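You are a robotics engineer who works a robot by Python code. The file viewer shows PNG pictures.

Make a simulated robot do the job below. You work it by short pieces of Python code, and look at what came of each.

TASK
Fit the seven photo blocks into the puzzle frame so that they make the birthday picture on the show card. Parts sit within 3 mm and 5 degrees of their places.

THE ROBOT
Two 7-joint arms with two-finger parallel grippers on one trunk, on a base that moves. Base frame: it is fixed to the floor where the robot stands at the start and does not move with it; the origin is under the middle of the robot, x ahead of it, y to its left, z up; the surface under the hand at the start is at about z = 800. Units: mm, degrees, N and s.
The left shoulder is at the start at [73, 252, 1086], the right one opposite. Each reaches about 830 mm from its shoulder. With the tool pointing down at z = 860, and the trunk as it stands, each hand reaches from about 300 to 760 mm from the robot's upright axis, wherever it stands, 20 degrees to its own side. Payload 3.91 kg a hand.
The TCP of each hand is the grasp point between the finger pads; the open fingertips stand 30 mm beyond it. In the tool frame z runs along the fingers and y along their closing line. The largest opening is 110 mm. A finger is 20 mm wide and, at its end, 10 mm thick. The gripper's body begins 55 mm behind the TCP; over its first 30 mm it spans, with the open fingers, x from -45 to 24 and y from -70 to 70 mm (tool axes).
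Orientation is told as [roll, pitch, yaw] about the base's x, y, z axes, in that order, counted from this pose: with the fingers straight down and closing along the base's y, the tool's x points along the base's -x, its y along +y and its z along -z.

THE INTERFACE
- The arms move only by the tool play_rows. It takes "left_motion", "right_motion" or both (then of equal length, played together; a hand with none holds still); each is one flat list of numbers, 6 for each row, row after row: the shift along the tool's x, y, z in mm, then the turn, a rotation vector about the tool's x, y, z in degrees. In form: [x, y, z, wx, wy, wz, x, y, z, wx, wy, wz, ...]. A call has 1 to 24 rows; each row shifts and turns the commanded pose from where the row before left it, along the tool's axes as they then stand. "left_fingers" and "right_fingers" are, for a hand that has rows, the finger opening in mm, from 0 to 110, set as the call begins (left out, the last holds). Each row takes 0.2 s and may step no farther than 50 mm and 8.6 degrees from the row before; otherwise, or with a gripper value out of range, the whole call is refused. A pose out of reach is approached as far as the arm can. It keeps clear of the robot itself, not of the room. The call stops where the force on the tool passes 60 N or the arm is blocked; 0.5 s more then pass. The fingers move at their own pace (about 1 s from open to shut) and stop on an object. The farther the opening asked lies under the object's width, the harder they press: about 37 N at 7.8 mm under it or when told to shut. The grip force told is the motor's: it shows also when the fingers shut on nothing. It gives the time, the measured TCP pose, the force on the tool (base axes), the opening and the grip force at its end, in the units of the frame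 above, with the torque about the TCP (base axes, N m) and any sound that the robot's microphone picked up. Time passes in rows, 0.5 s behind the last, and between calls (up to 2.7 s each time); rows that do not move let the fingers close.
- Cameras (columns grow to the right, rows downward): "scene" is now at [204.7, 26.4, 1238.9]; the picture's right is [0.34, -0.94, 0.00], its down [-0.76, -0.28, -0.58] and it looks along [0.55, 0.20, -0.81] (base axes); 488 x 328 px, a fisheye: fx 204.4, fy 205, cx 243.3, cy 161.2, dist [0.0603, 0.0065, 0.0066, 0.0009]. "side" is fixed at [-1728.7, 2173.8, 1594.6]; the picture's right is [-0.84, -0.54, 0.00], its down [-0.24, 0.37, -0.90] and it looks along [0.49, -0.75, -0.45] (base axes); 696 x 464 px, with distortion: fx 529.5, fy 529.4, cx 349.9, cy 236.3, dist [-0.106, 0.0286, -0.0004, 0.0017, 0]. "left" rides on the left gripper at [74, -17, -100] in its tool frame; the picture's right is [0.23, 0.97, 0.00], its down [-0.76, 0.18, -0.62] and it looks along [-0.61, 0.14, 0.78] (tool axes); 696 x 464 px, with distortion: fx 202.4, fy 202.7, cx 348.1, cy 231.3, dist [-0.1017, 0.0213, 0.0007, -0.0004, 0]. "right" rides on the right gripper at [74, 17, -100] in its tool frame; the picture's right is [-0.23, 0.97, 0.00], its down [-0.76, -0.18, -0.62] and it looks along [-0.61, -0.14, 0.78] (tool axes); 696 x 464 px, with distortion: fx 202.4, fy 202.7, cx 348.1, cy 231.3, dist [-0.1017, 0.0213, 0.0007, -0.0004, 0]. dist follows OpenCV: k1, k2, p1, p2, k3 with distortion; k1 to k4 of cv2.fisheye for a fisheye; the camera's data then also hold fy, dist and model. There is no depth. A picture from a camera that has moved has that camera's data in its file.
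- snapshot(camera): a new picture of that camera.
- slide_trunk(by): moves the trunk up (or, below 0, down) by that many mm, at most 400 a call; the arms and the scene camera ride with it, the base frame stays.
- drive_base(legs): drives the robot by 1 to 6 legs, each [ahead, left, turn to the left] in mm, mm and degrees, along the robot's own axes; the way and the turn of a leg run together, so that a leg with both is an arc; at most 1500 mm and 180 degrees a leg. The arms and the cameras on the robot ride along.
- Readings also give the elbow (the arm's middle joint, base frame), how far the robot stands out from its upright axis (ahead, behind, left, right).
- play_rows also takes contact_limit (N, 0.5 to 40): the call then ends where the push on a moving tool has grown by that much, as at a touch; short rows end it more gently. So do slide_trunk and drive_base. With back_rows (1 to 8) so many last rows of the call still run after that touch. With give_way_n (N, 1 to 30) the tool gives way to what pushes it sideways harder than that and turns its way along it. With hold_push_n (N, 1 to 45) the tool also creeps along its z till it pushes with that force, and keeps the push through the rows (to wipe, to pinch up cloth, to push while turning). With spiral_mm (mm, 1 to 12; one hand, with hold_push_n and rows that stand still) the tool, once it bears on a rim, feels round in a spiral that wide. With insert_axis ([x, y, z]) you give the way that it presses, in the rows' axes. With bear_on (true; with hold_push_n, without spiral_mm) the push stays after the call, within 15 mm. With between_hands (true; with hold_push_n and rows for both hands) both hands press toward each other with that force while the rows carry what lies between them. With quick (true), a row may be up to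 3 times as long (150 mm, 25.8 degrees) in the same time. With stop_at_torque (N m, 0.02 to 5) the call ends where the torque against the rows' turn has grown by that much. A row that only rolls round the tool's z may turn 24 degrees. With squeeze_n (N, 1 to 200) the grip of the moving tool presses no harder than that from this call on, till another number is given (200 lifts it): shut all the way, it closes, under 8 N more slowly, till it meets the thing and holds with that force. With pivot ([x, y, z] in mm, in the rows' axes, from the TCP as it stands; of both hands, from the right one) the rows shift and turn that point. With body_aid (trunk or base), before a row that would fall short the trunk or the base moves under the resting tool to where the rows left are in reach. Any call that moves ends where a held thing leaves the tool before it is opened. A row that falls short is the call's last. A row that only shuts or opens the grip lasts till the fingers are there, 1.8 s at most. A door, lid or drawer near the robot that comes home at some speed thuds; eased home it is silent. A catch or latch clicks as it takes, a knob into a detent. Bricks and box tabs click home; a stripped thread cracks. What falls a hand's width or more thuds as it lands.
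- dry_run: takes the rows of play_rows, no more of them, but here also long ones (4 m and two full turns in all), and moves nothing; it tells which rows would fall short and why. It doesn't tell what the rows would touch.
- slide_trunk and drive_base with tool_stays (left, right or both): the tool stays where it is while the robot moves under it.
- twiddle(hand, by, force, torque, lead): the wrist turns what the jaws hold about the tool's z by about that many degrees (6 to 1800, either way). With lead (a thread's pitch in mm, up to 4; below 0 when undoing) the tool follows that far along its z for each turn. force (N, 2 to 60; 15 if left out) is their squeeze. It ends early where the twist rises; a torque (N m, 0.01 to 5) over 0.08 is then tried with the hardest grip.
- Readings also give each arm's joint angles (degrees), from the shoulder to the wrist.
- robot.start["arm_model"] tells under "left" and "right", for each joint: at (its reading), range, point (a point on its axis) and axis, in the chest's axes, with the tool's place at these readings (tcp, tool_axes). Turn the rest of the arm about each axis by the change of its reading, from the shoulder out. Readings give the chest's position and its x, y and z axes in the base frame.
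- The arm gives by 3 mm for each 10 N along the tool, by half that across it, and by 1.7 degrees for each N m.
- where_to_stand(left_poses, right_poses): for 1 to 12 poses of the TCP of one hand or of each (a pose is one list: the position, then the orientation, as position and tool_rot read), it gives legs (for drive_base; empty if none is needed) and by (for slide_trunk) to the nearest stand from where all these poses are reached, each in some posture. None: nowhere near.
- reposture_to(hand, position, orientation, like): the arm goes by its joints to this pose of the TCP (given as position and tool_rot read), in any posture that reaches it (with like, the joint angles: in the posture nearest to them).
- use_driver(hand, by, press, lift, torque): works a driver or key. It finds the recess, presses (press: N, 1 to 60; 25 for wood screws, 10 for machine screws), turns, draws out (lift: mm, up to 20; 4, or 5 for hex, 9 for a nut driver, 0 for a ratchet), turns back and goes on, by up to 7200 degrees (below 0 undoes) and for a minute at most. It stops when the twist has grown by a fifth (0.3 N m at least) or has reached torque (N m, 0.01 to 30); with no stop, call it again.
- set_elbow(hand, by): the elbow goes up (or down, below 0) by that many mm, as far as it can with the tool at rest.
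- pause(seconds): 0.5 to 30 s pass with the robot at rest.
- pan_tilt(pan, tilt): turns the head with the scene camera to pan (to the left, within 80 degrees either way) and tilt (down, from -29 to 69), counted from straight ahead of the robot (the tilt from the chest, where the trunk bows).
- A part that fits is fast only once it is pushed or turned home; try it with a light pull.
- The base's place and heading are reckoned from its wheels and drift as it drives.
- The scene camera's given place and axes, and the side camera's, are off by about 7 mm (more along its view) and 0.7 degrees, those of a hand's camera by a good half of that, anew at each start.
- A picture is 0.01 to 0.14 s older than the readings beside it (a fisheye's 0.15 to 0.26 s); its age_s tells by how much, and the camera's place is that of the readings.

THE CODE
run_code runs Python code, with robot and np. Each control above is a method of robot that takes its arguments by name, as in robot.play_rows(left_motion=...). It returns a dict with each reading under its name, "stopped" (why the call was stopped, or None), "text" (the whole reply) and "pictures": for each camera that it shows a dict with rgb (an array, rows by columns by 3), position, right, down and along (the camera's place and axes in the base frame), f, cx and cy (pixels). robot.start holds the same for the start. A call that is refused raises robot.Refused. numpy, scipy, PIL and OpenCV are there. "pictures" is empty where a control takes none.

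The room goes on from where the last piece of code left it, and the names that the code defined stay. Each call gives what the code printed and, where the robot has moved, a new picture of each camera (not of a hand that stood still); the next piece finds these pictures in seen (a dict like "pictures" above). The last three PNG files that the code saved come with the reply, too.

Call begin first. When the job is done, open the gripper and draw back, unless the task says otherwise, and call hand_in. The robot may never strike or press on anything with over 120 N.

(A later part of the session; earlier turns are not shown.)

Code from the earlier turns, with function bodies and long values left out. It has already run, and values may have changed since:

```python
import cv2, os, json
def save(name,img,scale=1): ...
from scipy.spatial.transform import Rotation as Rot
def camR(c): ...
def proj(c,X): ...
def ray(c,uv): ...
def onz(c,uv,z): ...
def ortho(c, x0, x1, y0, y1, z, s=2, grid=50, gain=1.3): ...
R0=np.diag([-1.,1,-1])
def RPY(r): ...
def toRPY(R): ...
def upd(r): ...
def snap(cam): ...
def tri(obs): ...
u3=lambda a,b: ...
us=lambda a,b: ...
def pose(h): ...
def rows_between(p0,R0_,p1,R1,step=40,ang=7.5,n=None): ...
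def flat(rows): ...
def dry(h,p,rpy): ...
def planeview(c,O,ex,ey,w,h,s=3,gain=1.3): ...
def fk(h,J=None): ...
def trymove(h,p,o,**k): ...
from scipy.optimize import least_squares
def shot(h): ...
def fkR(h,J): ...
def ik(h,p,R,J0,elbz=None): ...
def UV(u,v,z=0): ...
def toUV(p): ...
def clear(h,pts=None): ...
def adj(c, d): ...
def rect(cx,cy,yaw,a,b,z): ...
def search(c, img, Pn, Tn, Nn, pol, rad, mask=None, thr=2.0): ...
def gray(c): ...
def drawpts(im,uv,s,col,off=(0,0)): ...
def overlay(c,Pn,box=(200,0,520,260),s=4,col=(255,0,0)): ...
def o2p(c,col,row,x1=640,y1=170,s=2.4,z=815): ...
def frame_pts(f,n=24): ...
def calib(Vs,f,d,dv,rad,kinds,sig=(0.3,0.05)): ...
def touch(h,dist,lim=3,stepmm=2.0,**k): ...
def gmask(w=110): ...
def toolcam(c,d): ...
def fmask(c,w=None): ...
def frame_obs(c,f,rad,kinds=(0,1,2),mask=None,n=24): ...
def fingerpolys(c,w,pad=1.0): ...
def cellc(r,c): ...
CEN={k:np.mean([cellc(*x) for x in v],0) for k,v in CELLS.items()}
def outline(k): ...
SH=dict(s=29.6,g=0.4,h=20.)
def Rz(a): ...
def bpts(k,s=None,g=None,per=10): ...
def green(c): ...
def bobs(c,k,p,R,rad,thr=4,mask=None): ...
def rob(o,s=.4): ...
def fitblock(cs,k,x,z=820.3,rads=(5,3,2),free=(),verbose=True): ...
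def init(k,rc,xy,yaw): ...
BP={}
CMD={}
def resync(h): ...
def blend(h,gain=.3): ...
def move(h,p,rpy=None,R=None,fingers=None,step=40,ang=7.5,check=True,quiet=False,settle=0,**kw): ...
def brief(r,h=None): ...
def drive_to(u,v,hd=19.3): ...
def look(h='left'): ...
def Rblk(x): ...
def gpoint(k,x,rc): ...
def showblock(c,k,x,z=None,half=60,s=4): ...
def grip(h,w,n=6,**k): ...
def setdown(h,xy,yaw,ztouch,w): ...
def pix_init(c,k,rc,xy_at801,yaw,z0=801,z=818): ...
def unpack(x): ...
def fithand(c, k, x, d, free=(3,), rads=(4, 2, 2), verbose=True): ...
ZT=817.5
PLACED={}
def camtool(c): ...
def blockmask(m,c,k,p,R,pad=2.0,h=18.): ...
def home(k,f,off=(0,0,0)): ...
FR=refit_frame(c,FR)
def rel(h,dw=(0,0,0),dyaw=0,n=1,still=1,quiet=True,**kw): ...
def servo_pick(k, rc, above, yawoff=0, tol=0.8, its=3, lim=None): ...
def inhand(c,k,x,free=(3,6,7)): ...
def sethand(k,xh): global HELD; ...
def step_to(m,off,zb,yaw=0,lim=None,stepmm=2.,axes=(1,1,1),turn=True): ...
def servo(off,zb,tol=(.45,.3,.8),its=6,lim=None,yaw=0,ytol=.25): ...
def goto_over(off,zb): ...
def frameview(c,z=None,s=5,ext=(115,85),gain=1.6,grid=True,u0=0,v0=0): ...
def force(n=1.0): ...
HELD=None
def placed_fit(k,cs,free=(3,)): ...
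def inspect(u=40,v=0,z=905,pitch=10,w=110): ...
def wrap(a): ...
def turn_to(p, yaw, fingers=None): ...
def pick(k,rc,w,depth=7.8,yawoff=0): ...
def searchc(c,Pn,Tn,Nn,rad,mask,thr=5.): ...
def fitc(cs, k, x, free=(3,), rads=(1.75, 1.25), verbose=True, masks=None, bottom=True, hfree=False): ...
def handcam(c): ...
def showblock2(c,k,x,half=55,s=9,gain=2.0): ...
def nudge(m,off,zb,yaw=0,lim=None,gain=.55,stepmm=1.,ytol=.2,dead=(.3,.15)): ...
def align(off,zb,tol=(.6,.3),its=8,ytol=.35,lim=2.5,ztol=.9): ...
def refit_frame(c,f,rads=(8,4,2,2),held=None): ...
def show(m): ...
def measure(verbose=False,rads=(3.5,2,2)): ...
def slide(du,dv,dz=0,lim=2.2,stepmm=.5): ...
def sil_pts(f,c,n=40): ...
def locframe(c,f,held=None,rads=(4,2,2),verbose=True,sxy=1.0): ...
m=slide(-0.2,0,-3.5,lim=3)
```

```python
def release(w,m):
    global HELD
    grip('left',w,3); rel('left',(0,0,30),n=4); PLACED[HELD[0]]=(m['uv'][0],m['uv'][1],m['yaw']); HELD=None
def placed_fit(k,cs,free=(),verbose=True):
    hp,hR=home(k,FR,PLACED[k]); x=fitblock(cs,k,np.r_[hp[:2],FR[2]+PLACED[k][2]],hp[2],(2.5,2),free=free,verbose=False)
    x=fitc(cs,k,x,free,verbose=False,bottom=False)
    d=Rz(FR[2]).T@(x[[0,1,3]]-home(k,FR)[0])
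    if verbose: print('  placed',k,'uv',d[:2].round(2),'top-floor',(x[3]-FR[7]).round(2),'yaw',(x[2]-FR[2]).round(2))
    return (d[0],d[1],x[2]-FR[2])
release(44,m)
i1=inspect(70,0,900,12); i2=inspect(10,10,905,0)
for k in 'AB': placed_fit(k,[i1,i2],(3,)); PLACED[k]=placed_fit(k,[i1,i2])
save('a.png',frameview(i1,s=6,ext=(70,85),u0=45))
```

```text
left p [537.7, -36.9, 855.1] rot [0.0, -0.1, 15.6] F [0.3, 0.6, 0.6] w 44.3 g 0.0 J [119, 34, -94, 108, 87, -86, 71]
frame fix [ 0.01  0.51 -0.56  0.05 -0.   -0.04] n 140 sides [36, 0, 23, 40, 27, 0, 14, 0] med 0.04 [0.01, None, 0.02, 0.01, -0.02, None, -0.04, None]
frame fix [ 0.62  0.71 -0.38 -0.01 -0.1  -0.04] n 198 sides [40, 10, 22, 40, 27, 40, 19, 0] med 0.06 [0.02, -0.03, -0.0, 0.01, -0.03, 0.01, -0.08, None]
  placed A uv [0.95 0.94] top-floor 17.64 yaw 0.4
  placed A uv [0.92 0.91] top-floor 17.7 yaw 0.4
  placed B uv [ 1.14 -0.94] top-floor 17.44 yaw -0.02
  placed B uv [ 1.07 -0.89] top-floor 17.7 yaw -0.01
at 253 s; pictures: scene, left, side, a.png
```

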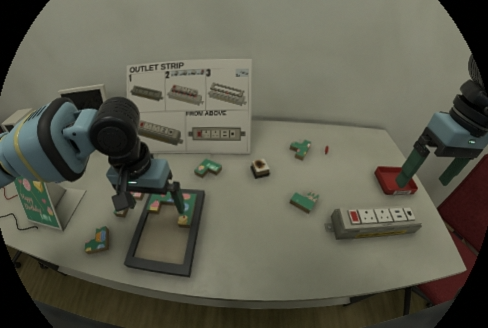

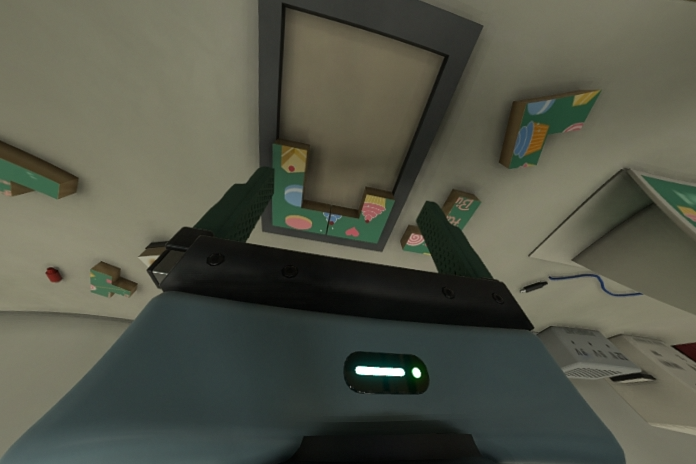

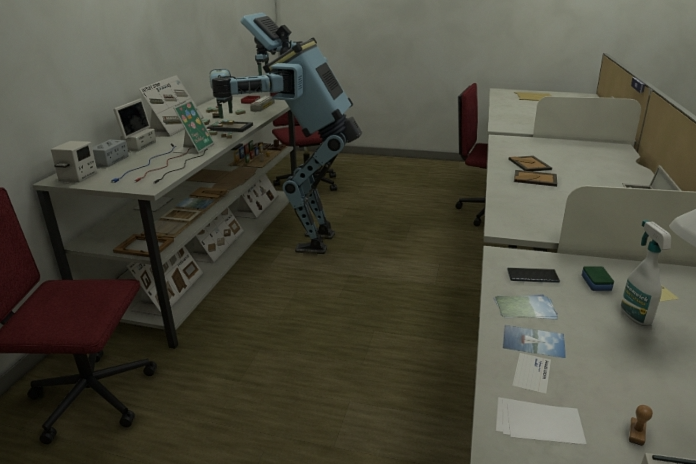

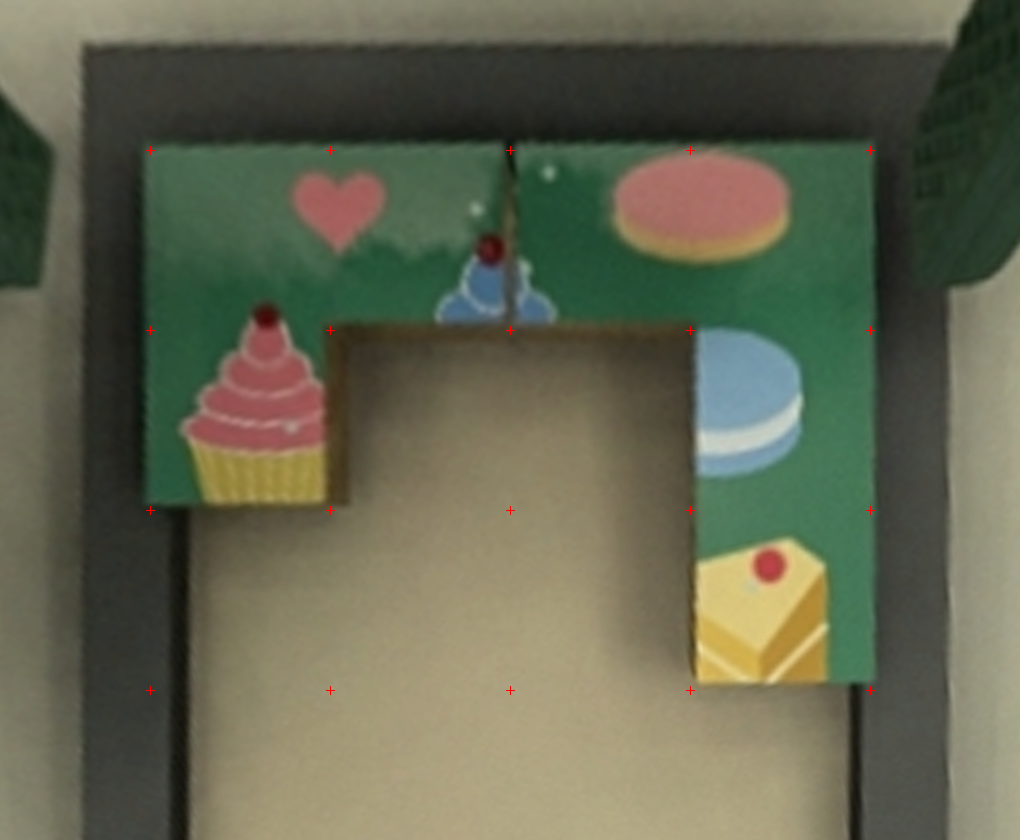

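```python
def servo_pick(k,rc,above,yawoff=0,tol=.8,its=4):
    for it in range(its+1):
        c=look(); x=fitblock([c],k,BP[k],BP[k][3],(4,2),free=(3,),verbose=False); x=fitc([c],k,x,(3,),verbose=False)[:8]; BP[k]=x
        tp,tR=camtool(c); g=gpoint(k,x,rc)+[0,0,30+above]; dw=g-tp; o=toRPY(tR); dy=wrap(x[2]+yawoff-o[2])
        print(' ',k,x[:4].round(2),'err',dw.round(2),round(dy,2),'tilt',o[:2].round(2))
        if (np.abs(dw).max()<tol and abs(dy)<.5 and np.abs(o[:2]).max()<.35) or it==its: break
        if abs(x[3]-817.6)>4: raise RuntimeError('odd height')
        p,R=CMD['left']; gn=.6 if np.abs(dw).max()<2 else 1; dw=dw*gn
        n=max(1,int(np.ceil(np.linalg.norm(dw)/3)))
        Rfix=Rot.from_rotvec(.7*Rot.from_matrix(RPY([0,0,o[2]+dy])@tR.T).as_rotvec()).as_matrix()
        r=upd(robot.play_rows(left_motion=flat(rows_between(p,R,p+dw,Rfix@R,n=n)+[[0]*6]),**({'contact_limit':4} if n>1 else {})))
        if r['stopped']: brief(r,'left'); resync('left'); raise RuntimeError('touch')
        CMD['left']=(p+dw,Rfix@R)
    return c,x
def pick(k,rc,w,depth=7.8,yawoff=0):
    g=gpoint(k,BP[k],rc); yaw=wrap(BP[k][2]+yawoff); yaw=yaw-360 if yaw>115 else yaw
    turn_to([g[0],g[1],900],yaw,w); move('left',[g[0],g[1],872],[0,0,yaw],step=10,quiet=True); print('  card',clear('left'))
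    c=look(); BP[k]=fitblock([c],k,BP[k],ZT,(6,3,2)); im=showblock(c,k,BP[k])
    c,x=servo_pick(k,rc,-depth,yawoff)
    tp,tR=camtool(c); Rh=R0@tR.T; q=Rh@(x[[0,1,3]]-tp); xh0=np.r_[q[:2],wrap(x[2]-toRPY(tR)[2]),q[2]]; print('before closing',xh0.round(2))
    im2=showblock(c,k,x)
    grip('left',0)
    rel('left',(0,0,48),n=5)
    tc=handcam(look()); xg=fitblock([tc],k,xh0,xh0[3],(3,2,2),free=(3,)); xh=fitc([tc],k,xg,(3,))[:8]; fitc([tc],k,xg,(3,6,7))
    save('a.png',np.hstack([im,im2,showblock(tc,k,xh)])); return xh0,xh
BP['C']=fitblock([i2],'C',init('C',(1,1),(414.5,145),-51),ZT,(6,3,2))
xh0,xh=pick('C',(1.12,1.5),80,6.5)
```

```text
C [370.59 145.59 -50.92 817.5   30.     0.08   0.     0.  ] n 59 med 0.2
left p [381.6, 141.1, 899.8] rot [0.3, 0.2, -51.0] F [0.1, -0.2, 0.8] w 80.0 g 0.1 J [120, 78, -89, 130, 90, -90, -17]
  card [314, 178, 140]
C [370.26 144.22 -50.85 817.5   30.     0.08   0.     0.  ] n 63 med 0.21
  C [370.5  144.1  -51.08 816.89] err [ -0.79  -0.55 -31.39] -0.21 tilt [0.29 0.16]
  C [369.77 143.68 -50.91 817.59] err [-0.04 -0.57  0.11] -0.07 tilt [-0.06  0.08]
before closing [ -5.95  -5.36  -0.07 -23.4 ]
left p [378.1, 144.1, 841.6] rot [-0.2, 0.0, -50.8] F [0.3, -0.2, 0.5] w 58.4 g 36.6 J [112, 78, -92, 128, 82, -83, -18]
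C [ -5.76  -5.    -0.25 -24.03  30.     0.08   0.     0.  ] n 40 med 0.24
 fitc C [ -5.88  -5.1   -0.38 -23.69  30.     0.08   0.     0.    17.7 ] n 73 med 0.11
 fitc C [ -5.89  -5.08  -0.32 -23.66  30.     0.08   0.19   0.05  17.7 ] n 73 med 0.12
at 262 s; pictures: scene, left, side, a.png
```

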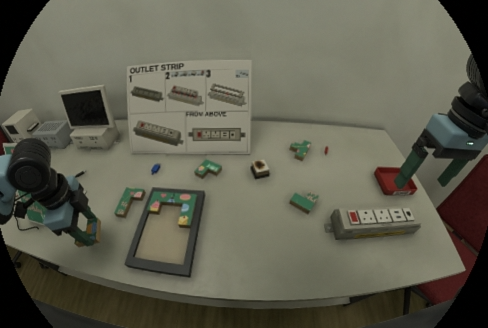

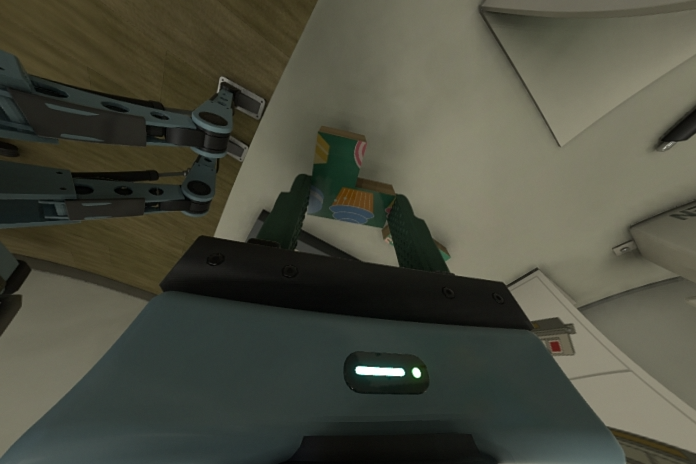

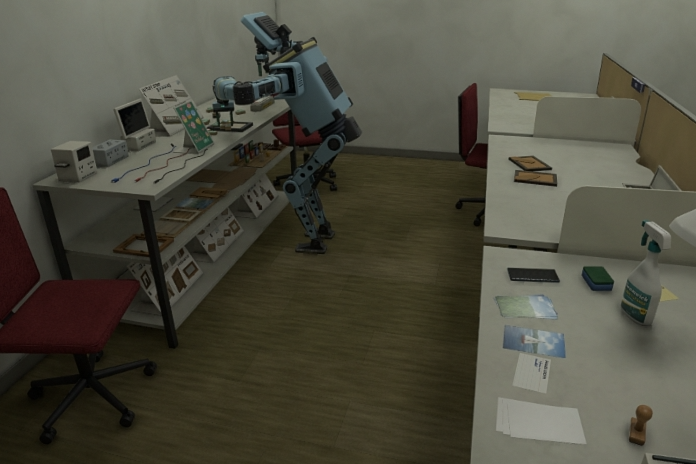

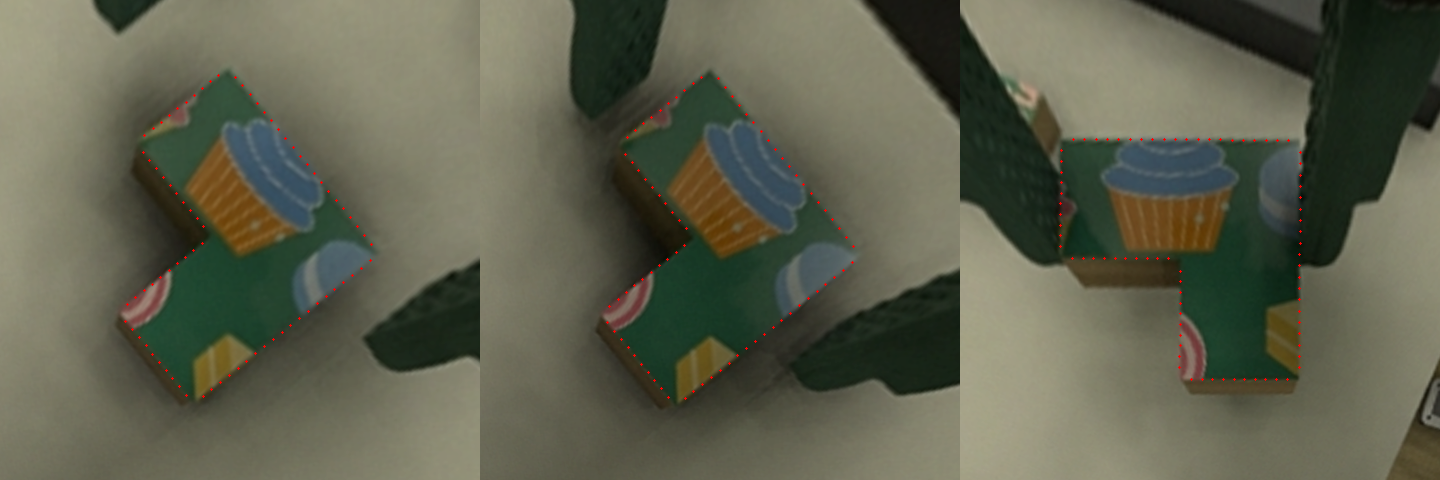

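```python
sethand('C',xh)
hp,hR=home('C',FR); turn_to([420,100,895],-20); turn_to([hp[0],hp[1],895],FR[2])
goto_over((-2.5,0),30)
m=measure(True); show(m)
m=nudge(m,(-2.5,0),21)
m=align((-2.5,0),19.8,tol=(1,.3))
if not m['stopped']: m=nudge(m,(-2.5,0),14.5,lim=2.5)
if not m['stopped']: m=nudge(m,(-2.0,0),8.8,lim=2.5)
print(force())
save('a.png',frameview(m['c'],s=6,ext=(70,85),u0=45))
```

```text
left p [419.3, 101.3, 894.1] rot [-0.1, 0.0, -20.0] F [-0.8, -1.0, -0.8] w 58.4 g 37.1 J [119, 67, -89, 126, 89, -90, 21]
left p [518.2, 0.4, 892.0] rot [-0.3, 0.2, 15.2] F [0.0, 0.5, -0.9] w 58.4 g 36.9 J [117, 42, -88, 111, 88, -90, 67]
left p [520.2, 5.5, 882.9] rot [0.2, 0.2, 15.8] F [-0.1, -0.2, -0.1] w 58.4 g 36.3 J [118, 42, -88, 111, 88, -91, 67]
frame fix [0.31 0.39 0.28 0.01 0.01 0.02] n 125 sides [29, 0, 28, 27, 26, 0, 15, 0] med 0.04 [-0.01, None, 0.01, 0.0, -0.01, None, -0.03, None]
  uv [-0.93  0.04] zb 29.63 yaw 0.15 tilt [0.17 0.17] fix [0.31 0.39 0.28 0.01 0.01 0.02] [29, 0, 28, 27, 26, 0, 15, 0] 0.04
  uv [-3.65 -1.47] zb 21.28 yaw 0.14 tilt [0.32 0.26] fix [ 0.19  0.04 -0.09 -0.02 -0.04 -0.07] [29, 0, 27, 25, 27, 0, 14, 0] 0.04
  uv [-3.66 -1.46] zb 21.29 yaw 0.14 tilt [0.32 0.25] fix [ 0.17  0.04 -0.09 -0.01 -0.05 -0.07] [29, 0, 27, 24, 27, 0, 14, 0] 0.05
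  uv [-2.75 -0.49] zb 20.03 yaw 0.13 tilt [0.25 0.26] fix [ 0.26 -0.31  0.18 -0.02 -0.04 -0.01] [28, 0, 27, 18, 27, 0, 15, 0] 0.06
  uv [-2.75 -0.48] zb 20.11 yaw 0.14 tilt [0.26 0.25] fix [ 0.24 -0.24  0.15 -0.02 -0.04 -0.01] [28, 0, 27, 18, 27, 0, 15, 0] 0.05
  uv [-2.71 -0.47] zb 20.13 yaw 0.14 tilt [0.26 0.25] fix [ 0.29 -0.32  0.16 -0.02 -0.03 -0.01] [28, 0, 27, 19, 27, 0, 15, 0] 0.05
  uv [-2.73 -0.48] zb 20.12 yaw 0.14 tilt [0.26 0.25] fix [ 0.27 -0.24  0.16 -0.02 -0.03 -0.01] [28, 0, 27, 19, 27, 0, 15, 0] 0.05
  uv [-2.82  0.55] zb 20.1 yaw 0.12 tilt [0.22 0.2 ] fix [ 1.16  0.74 -0.71  0.01 -0.04  0.03] [28, 0, 28, 17, 27, 0, 14, 0] 0.04
  uv [-2.89  0.56] zb 20.03 yaw 0.13 tilt [0.23 0.22] fix [ 1.15  0.71 -0.76  0.01 -0.03  0.03] [28, 0, 28, 15, 27, 0, 14, 0] 0.04
  uv [-2.87  0.57] zb 20.06 yaw 0.13 tilt [0.23 0.22] fix [ 1.16  0.72 -0.73  0.01 -0.03  0.03] [28, 0, 28, 16, 27, 0, 14, 0] 0.04
  uv [-3.15  0.54] zb 18.81 yaw 0.13 tilt [0.32 0.26] fix [ 0.04 -0.17 -0.85 -0.01 -0.06  0.02] [28, 0, 27, 0, 27, 0, 15, 0] 0.05
  uv [-2.13 -0.53] zb 15.04 yaw 0.13 tilt [0.3  0.25] fix [-0.11  0.41  0.17  0.   -0.02  0.02] [28, 0, 28, 0, 27, 0, 15, 0] 0.05
  uv [-2.36 -0.6 ] zb 8.12 yaw 0.15 tilt [0.16 0.27] fix [-0.14  0.49 -0.09 -0.01 -0.03 -0.01] [27, 0, 26, 0, 27, 0, 14, 0] 0.05
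(array([ 0. ,  0.4, -0.6]), array([ 0.055, -0.025,  0.   ]))
at 277 s; pictures: scene, left, side, a.png
```

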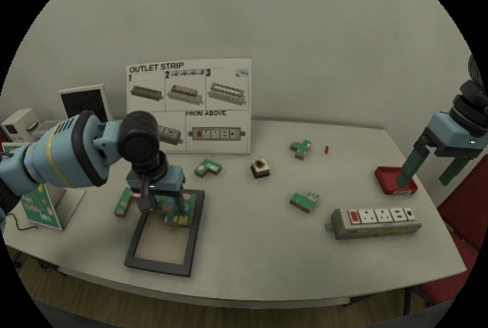

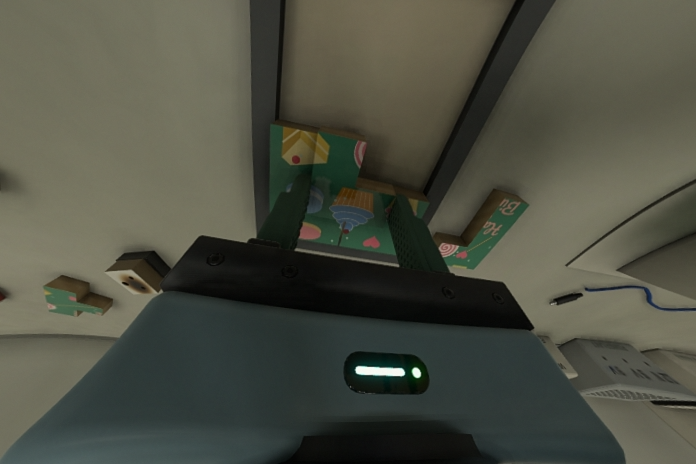

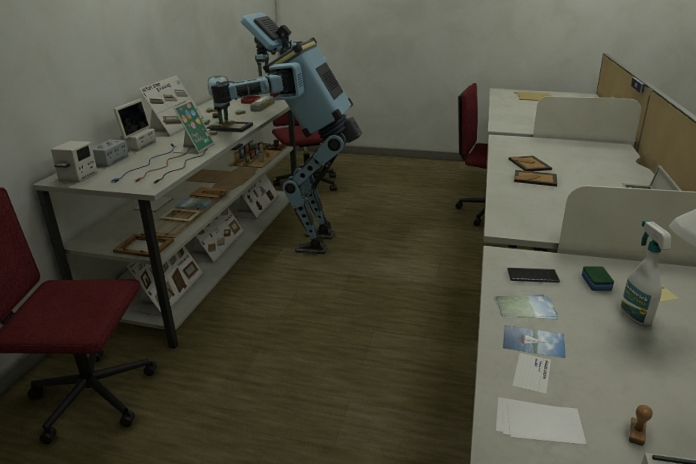

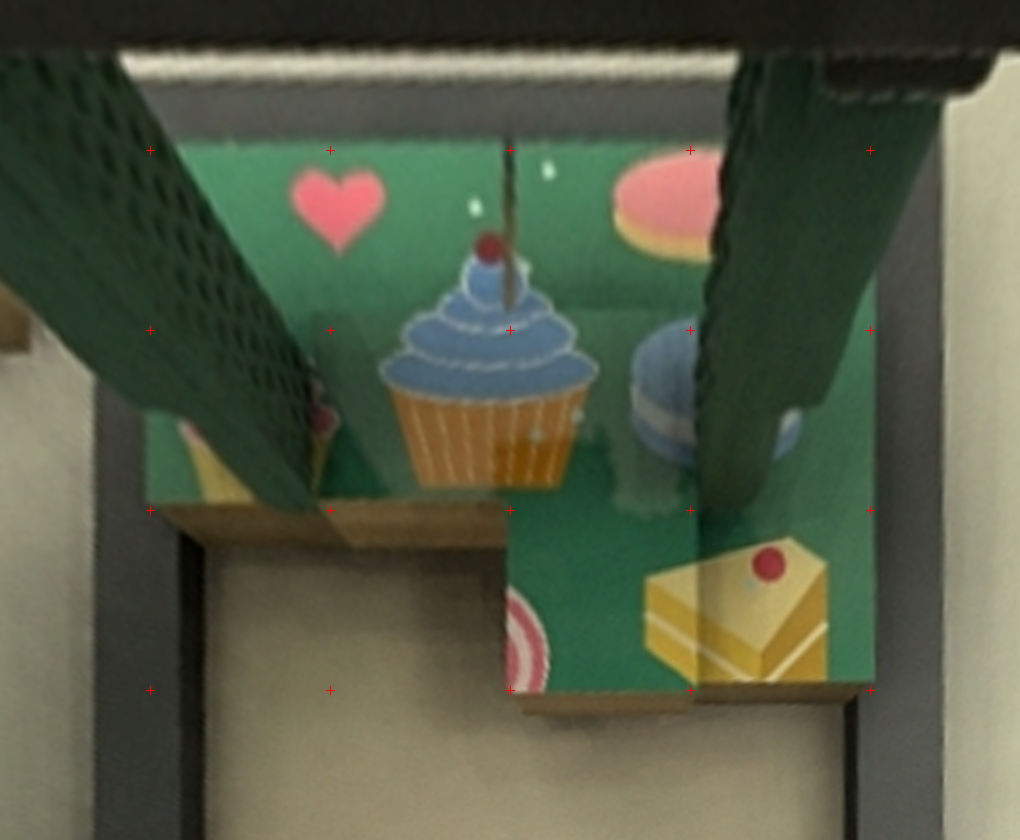

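```python
m=slide(4.5,-0.2,0,lim=2.2); print(force())
release(68,m)
i1=inspect(60,0,900,12); i2=inspect(0,10,905,0)
placed_fit('C',[i1,i2],(3,))
for k in 'ABC': PLACED[k]=placed_fit(k,[i1,i2])
save('a.png',frameview(i1,s=6,ext=(70,85),u0=45))
```

```text
uv [ 0.17 -0.62] zb 8.99 yaw 0.07 tilt [0.35 0.28] fix [-0.11  0.39  0.34 -0.02  0.02  0.05] [28, 0, 27, 0, 26, 0, 14, 0] 0.05
(array([-1. ,  0.2,  0.6]), array([-0.017,  0.015, -0.01 ]))
left p [523.0, 5.6, 861.7] rot [0.2, 0.2, 15.8] F [-0.5, -0.3, -0.3] w 68.5 g 0.0 J [115, 42, -89, 110, 85, -89, 66]
frame fix [ 1.18  0.01 -0.16  0.02 -0.1  -0.12] n 165 sides [35, 0, 24, 40, 27, 21, 18, 0] med 0.07 [-0.03, None, -0.04, 0.08, -0.06, 0.07, -0.11, None]
frame fix [-0.1   1.36 -0.35  0.02 -0.03 -0.05] n 176 sides [39, 27, 25, 0, 26, 40, 19, 0] med 0.06 [0.02, -0.03, -0.02, None, 0.01, 0.02, 0.07, None]
  placed C uv [1.36 0.33] top-floor 17.31 yaw -0.37
  placed A uv [0.9  0.92] top-floor 17.7 yaw 0.43
  placed B uv [ 1.02 -0.81] top-floor 17.7 yaw -0.02
  placed C uv [1.25 0.45] top-floor 17.7 yaw -0.03
at 284 s; pictures: scene, left, side, a.png
```

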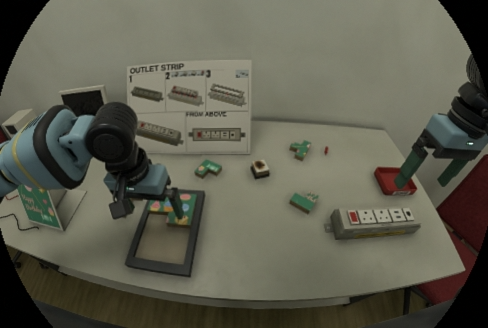

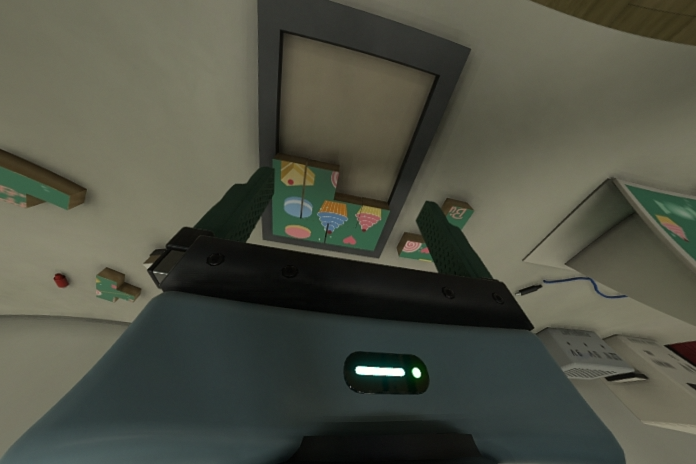

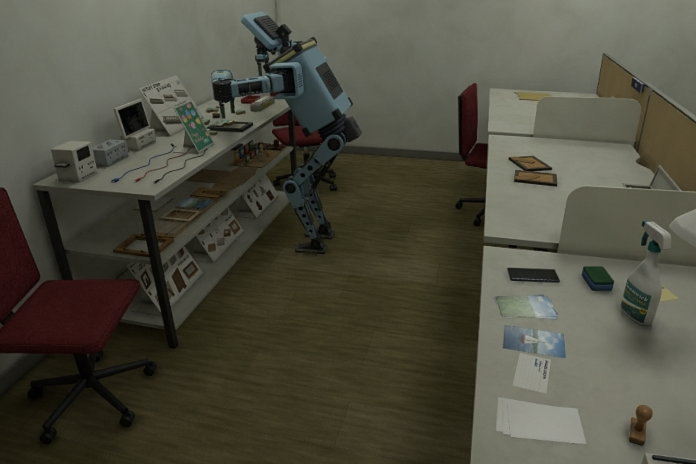

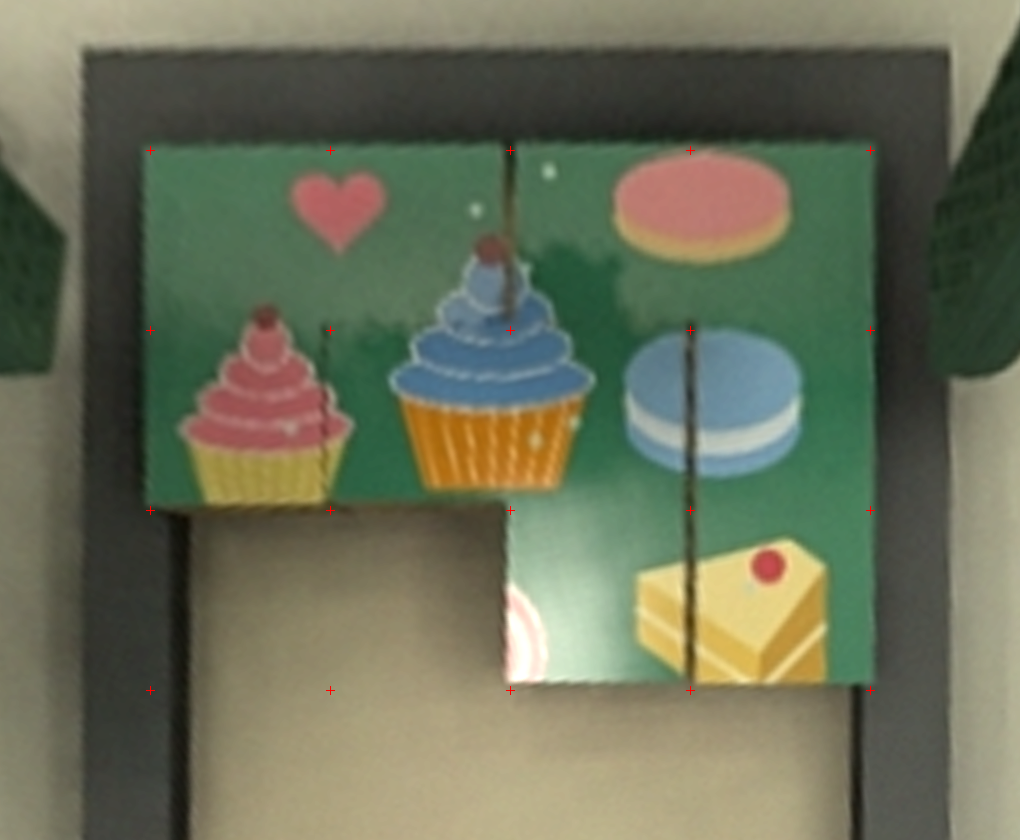

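```python
def FP(u,v,z): return np.r_[FR[:2],FR[7]]+Rz(FR[2])@np.array([u,v,z],float)
def toolinframe():
    c=look(); cc,x=locframe(c,FR,None,(3.5,2,2),False); tp,tR=camtool(cc); q=Rz(FR[2]).T@(tp-FP(0,0,30)); print('  tips at',q.round(2),cc['sides']); return q,cc
def push(u,v,du,dv,z=7.,lim=2.5,yawoff=0):
    move('left',FP(u,v,30+34),[0,0,FR[2]+yawoff],fingers=0,quiet=True,step=25,settle=4)
    move('left',FP(u,v,30+22),[0,0,FR[2]+yawoff],step=6,quiet=True)
    q,cc=toolinframe()
    r=rel('left',Rz(FR[2])@(np.array([u,v,z])-q),n=10,contact_limit=3)
    q,cc=toolinframe()
    if not r['stopped']:
        L=np.hypot(du,dv); r=rel('left',Rz(FR[2])@np.array([du,dv,0.]),n=min(23,int(L/.5)),contact_limit=lim); q,cc=toolinframe(); print(force(.5))
        rel('left',Rz(FR[2])@np.array([du,dv,0.])/L*-3,n=2)
    rel('left',(0,0,32),n=4)
push(16.5,15.5,0,-9)
i1=inspect(60,0,900,12); i2=inspect(0,10,905,0)
PLACED['C']=(1.2,-.7,0)
for k in 'ABC': PLACED[k]=placed_fit(k,[i1,i2])
save('a.png',frameview(i1,s=6,ext=(70,85),u0=45))
```

```text
tips at [17.76 15.38 21.65] [34, 0, 30, 0, 27, 19, 18, 0]
  tips at [15.82 15.26  6.21] [33, 0, 27, 0, 26, 16, 17, 0]
left p [495.2, 5.3, 848.1] rot [0.4, 0.1, 15.2] F [-0.1, -0.4, 0.6] w 0.1 g 27.7 J [113, 45, -90, 116, 83, -88, 68]
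   STOPPED stopped in row 17 (left hand): the force on the tool changed by as much as was asked; the commanded pose now l
  tips at [15.88  7.68  5.85] [33, 0, 27, 0, 27, 19, 18, 0]
(array([ 0.3,  1.7, -0.4]), array([ 0.011, -0.034, -0.02 ]))
frame fix [ 1.23  0.41  0.49  0.02 -0.07  0.07] n 166 sides [40, 0, 23, 40, 27, 19, 17, 0] med 0.07 [-0.05, None, -0.03, 0.06, -0.06, 0.06, -0.08, None]
frame fix [-0.71 -0.14 -0.87 -0.04 -0.   -0.06] n 176 sides [40, 26, 25, 0, 26, 40, 19, 0] med 0.07 [0.02, -0.02, -0.01, None, -0.01, 0.01, -0.0, None]
  placed A uv [0.86 0.95] top-floor 17.7 yaw 0.33
  placed B uv [ 0.94 -0.96] top-floor 17.7 yaw 0.1
  placed C uv [ 1.19 -1.3 ] top-floor 17.7 yaw 0.44
at 297 s; pictures: scene, side, a.png
```

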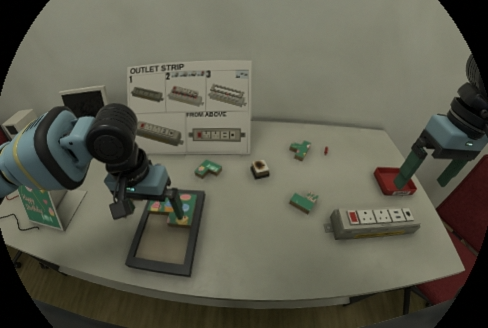

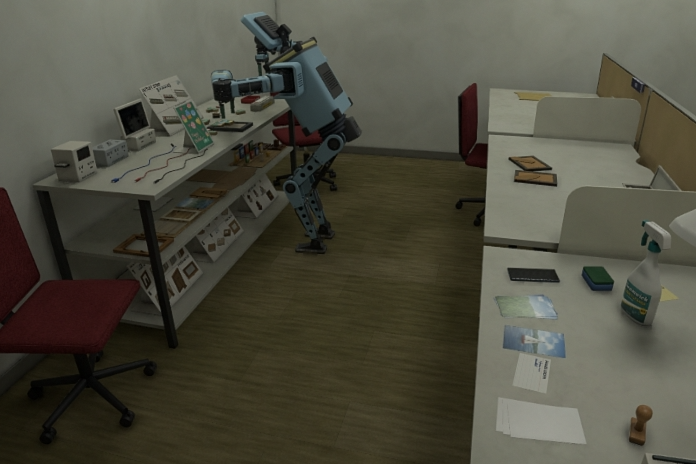

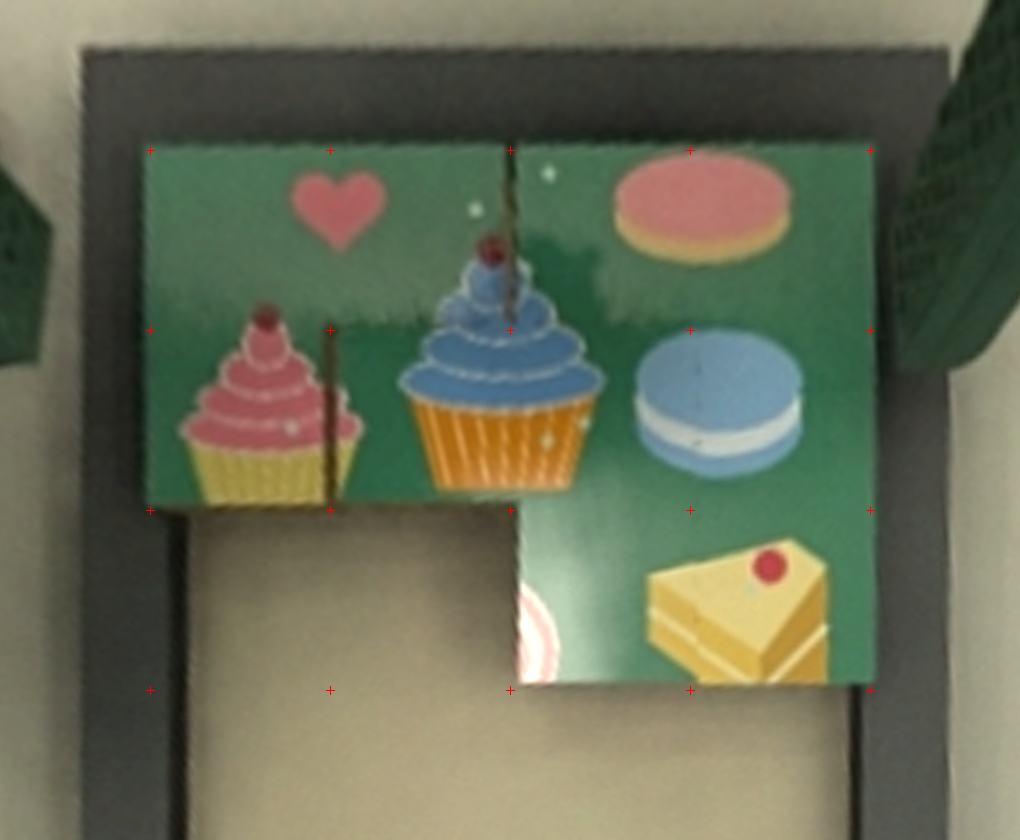

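```python
q=(CEN['D']-cellc(3.02,0))*30
BP['D']=fitblock([i1,i2],'D',np.r_[np.array([500,152])+Rz(15.3)[:2,:2]@q,15.3],ZT,(5,3,2))
xh0,xh=pick('D',(3.02,0),64,7.0)
save('b.png',showblock2(handcam(look()),'D',xh))
```

```text
D [510.62 146.57  15.17 817.5   30.     0.08   0.     0.  ] n 80 med 0.18
left p [497.2, 152.7, 898.1] rot [-0.2, -0.1, 15.1] F [-0.1, 0.0, -0.1] w 63.7 g 0.1 J [117, 60, -85, 106, 89, -92, 43]
  card [222, 128, 167]
D [511.04 146.22  15.03 817.5   30.     0.08   0.     0.  ] n 74 med 0.17
  D [510.89 145.9   15.06 818.35] err [  0.5   -0.84 -29.89] -0.08 tilt [-0.03 -0.04]
  D [509.28 145.88  15.03 817.44] err [-3.19  0.43 -2.  ] -0.07 tilt [-0.03  0.05]
  D [509.6  145.16  15.02 817.41] err [ 1.14 -0.86 -0.74] -0.17 tilt [-0.01 -0.04]
  D [509.98 145.24  15.08 818.78] err [ 0.6  -0.07  0.62] -0.09 tilt [-0.02 -0.05]
before closing [  8.63  -7.73  -0.09 -22.39]
left p [499.0, 150.9, 840.1] rot [-0.2, -0.2, 15.2] F [-0.6, -0.6, 0.3] w 27.8 g 36.7 J [112, 59, -89, 105, 84, -85, 43]
D [  9.23  -7.1   -0.54 -25.67  30.     0.08   0.     0.  ] n 43 med 0.15
 fitc D [  8.77  -7.82  -0.39 -22.51  30.     0.08   0.     0.    17.7 ] n 51 med 0.09
 fitc D [ 10.3   -5.85  -1.05 -27.89  30.     0.08  -4.12  -2.12  17.7 ] n 51 med 0.06
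at 306 s; pictures: scene, left, side, a.png, b.png
```

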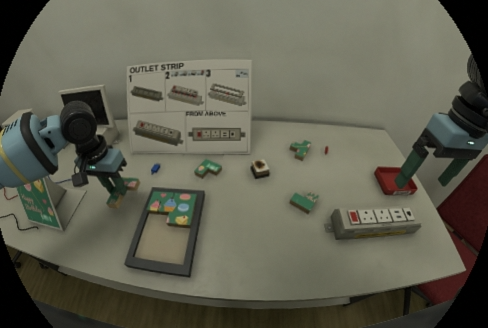

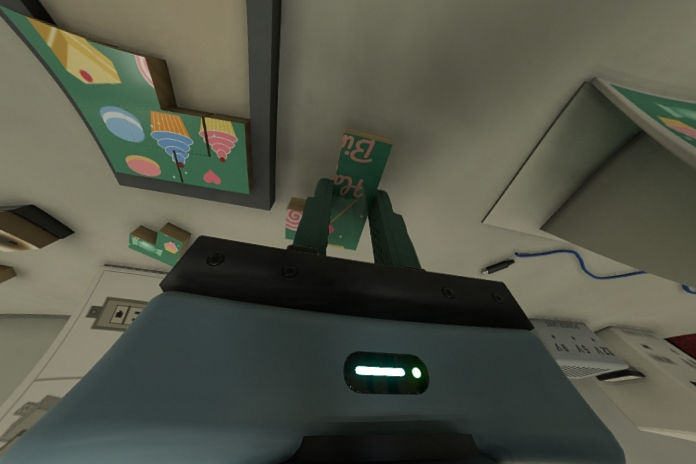

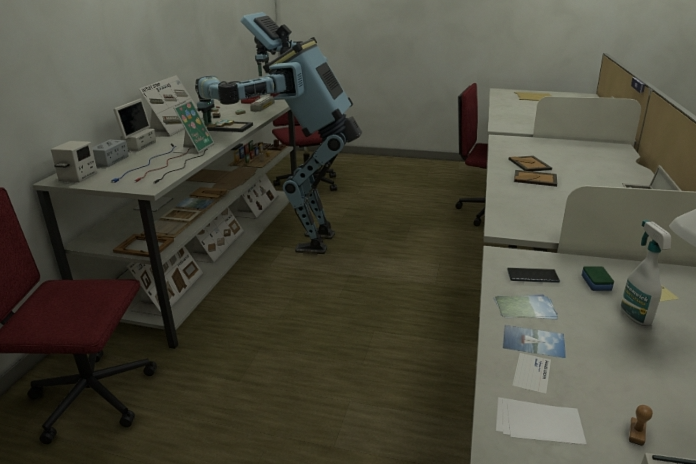

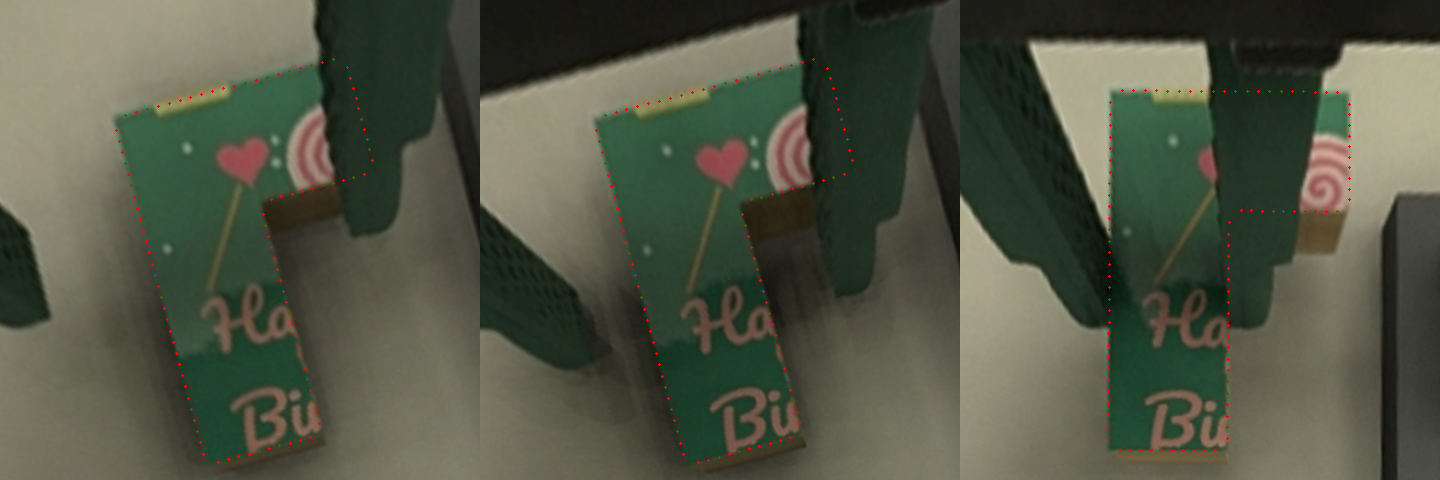

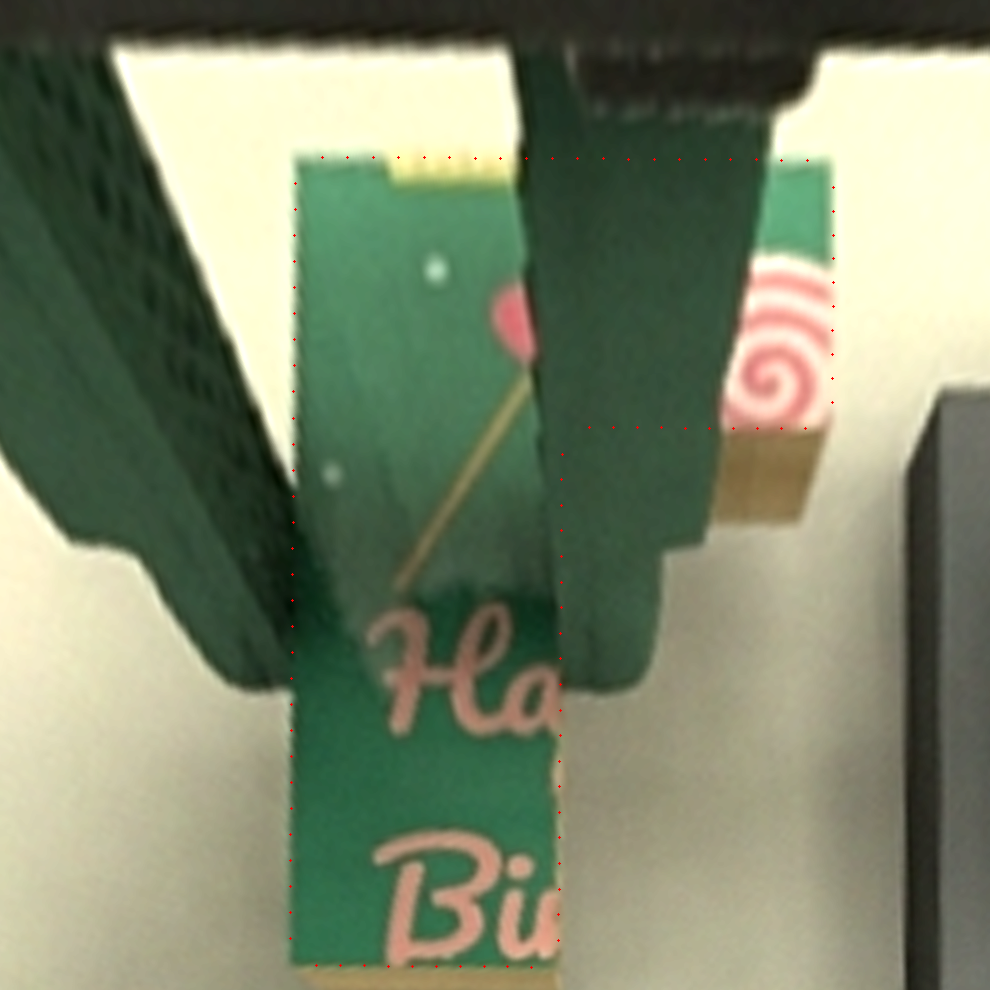

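```python
def inside(off,lo,hi,zb,its=7,lim=2.5):
    # nudge until v (and u) lie in the window lo..hi
    m=measure(); show(m)
    for i in range(its):
        if (m['uv']>=lo).all() and (m['uv']<=hi).all() and abs(m['yaw'])<.35 and abs(m['zb']-zb)<1.3: break
        m=nudge(m,off,zb if abs(m['zb']-zb)>.7 else None,lim=lim,gain=.7)
        if m['stopped']: break
    return m
sethand('D',xh)
goto_over((-3,0),32)
m=measure(True); show(m)
m=nudge(m,(-3,0),21)
m=inside((-3,0),(-5,-.6),(-1,.8),20)
if not m['stopped']: m=nudge(m,(-3,-.1),10.5,lim=2.5)
if not m['stopped']: m=inside((-3,-.2),(-5,-1.1),(-1,.35),10)
if not m['stopped']: m=nudge(m,(-3,-.2),2.5,lim=2.5)
print(force())
```

```text
left p [453.3, 35.2, 884.7] rot [0.0, 0.3, 15.7] F [0.1, 0.5, 0.1] w 27.8 g 37.0 J [115, 54, -86, 124, 87, -92, 68]
frame fix [ 0.26  1.02 -0.29 -0.03  0.05 -0.09] n 139 sides [9, 31, 34, 0, 6, 40, 19, 0] med 0.05 [-0.0, -0.03, 0.02, None, 0.05, 0.04, -0.04, None]
  uv [-0.8   0.84] zb 32.94 yaw 0.05 tilt [-0.01  0.39] fix [ 0.26  1.02 -0.29 -0.03  0.05 -0.09] [9, 31, 34, 0, 6, 40, 19, 0] 0.05
  uv [-3.29 -1.23] zb 20.57 yaw 0.03 tilt [ 0.08 -0.17] fix [-0.47  0.76  0.24 -0.06  0.08  0.06] [18, 31, 31, 0, 5, 40, 19, 0] 0.07
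  uv [-3.28 -1.23] zb 20.58 yaw 0.02 tilt [ 0.08 -0.16] fix [-0.46  0.77  0.25 -0.06  0.09  0.06] [18, 31, 31, 0, 5, 40, 19, 0] 0.07
  uv [-2.26  0.02] zb 20.36 yaw 0.02 tilt [-0.05 -0.19] fix [ 1.35  1.53  0.12 -0.03 -0.02  0.04] [18, 29, 31, 0, 5, 40, 19, 0] 0.08
  uv [-1.62  1.05] zb 10.23 yaw 0.05 tilt [-0.06 -0.18] fix [-0.17  0.87  0.1  -0.05  0.09 -0.07] [17, 25, 29, 0, 5, 40, 19, 0] 0.06
  uv [-1.62  1.05] zb 10.24 yaw 0.06 tilt [-0.06 -0.19] fix [-0.18  0.86  0.1  -0.05  0.09 -0.07] [17, 25, 29, 0, 5, 40, 19, 0] 0.05
  uv [-2.75  0.83] zb 10.16 yaw 0.01 tilt [ 0.02 -0.16] fix [ 0.09  1.25 -0.75 -0.02  0.06 -0.  ] [16, 26, 29, 0, 4, 40, 19, 0] 0.06
  uv [-2.66 -0.1 ] zb 9.98 yaw 0.05 tilt [ 0.02 -0.18] fix [ 0.09  0.52  0.14 -0.06  0.09 -0.03] [17, 26, 29, 0, 4, 40, 19, 0] 0.06
  uv [-3.62 -1.06] zb 3.26 yaw 0.01 tilt [ 0.06 -0.13] fix [ 0.43  0.5  -1.12 -0.02  0.02 -0.09] [15, 26, 27, 0, 4, 40, 19, 0] 0.04
(array([-0.6,  0.3, -0.6]), array([-0.01 ,  0.003,  0.02 ]))
at 318 s; pictures: scene, left, side
```

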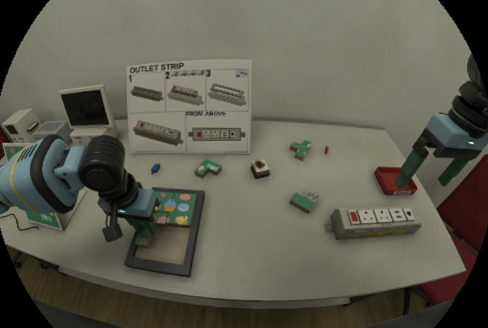

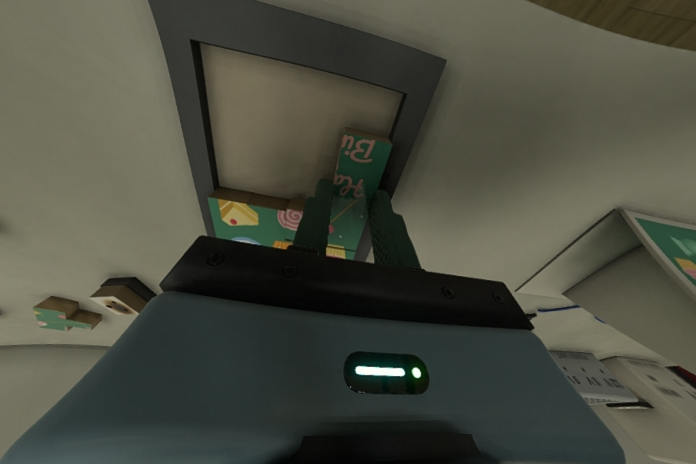

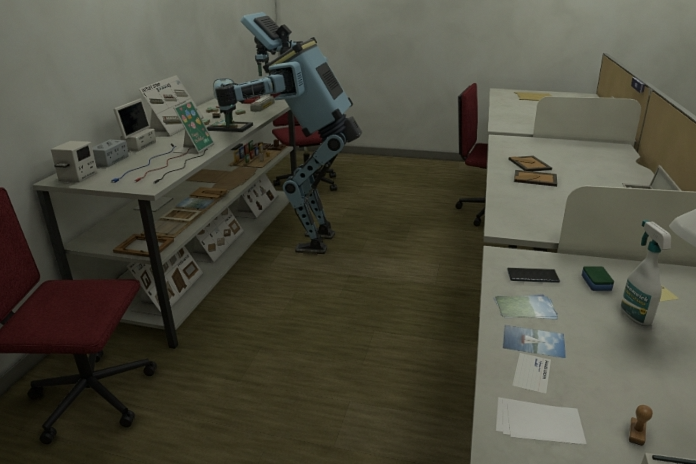

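```python
m=slide(2.5,1.0,-1.8,lim=2.5)
m=slide(4,0,0,lim=2.2); print(force())
m=slide(0,2.5,0,lim=2.2); print(force())
```

```text
uv [0.07 0.29] zb 1.62 yaw 0.02 tilt [ 0.05 -0.12] fix [ 0.26  0.92  1.36 -0.04  0.04 -0.13] [16, 20, 26, 0, 5, 40, 19, 0] 0.05
left p [456.2, 33.7, 854.0] rot [0.0, -0.2, 15.6] F [-0.1, -0.4, -0.8] w 27.8 g 37.2 J [113, 54, -89, 124, 83, -88, 68]
   STOPPED stopped in row 8 (left hand): the force on the tool changed by as much as was asked; the commanded pose now li
  uv [ 1.42 -0.07] zb 1.12 yaw -0.01 tilt [ 0.02 -0.15] fix [ 1.23  0.61 -1.29 -0.02  0.06 -0.05] [16, 18, 26, 0, 5, 40, 19, 0] 0.05
(array([-0.4, -0.2, -1.1]), array([ 0.032,  0.002, -0.02 ]))
left p [456.5, 34.6, 854.2] rot [0.0, -0.3, 15.5] F [0.3, -0.7, -1.1] w 27.8 g 37.2 J [113, 54, -89, 124, 83, -88, 68]
   STOPPED stopped in row 5 (left hand): the force on the tool changed by as much as was asked; the commanded pose now li
  uv [1.34 0.74] zb 1.46 yaw -0.04 tilt [-0.03 -0.14] fix [ 1.44  0.82 -1.11  0.01  0.01 -0.07] [16, 18, 27, 0, 5, 40, 19, 0] 0.05
(array([ 0.6, -0.3, -1. ]), array([-0.005, -0.019, -0.03 ]))
at 326 s; pictures: scene, left, side
```

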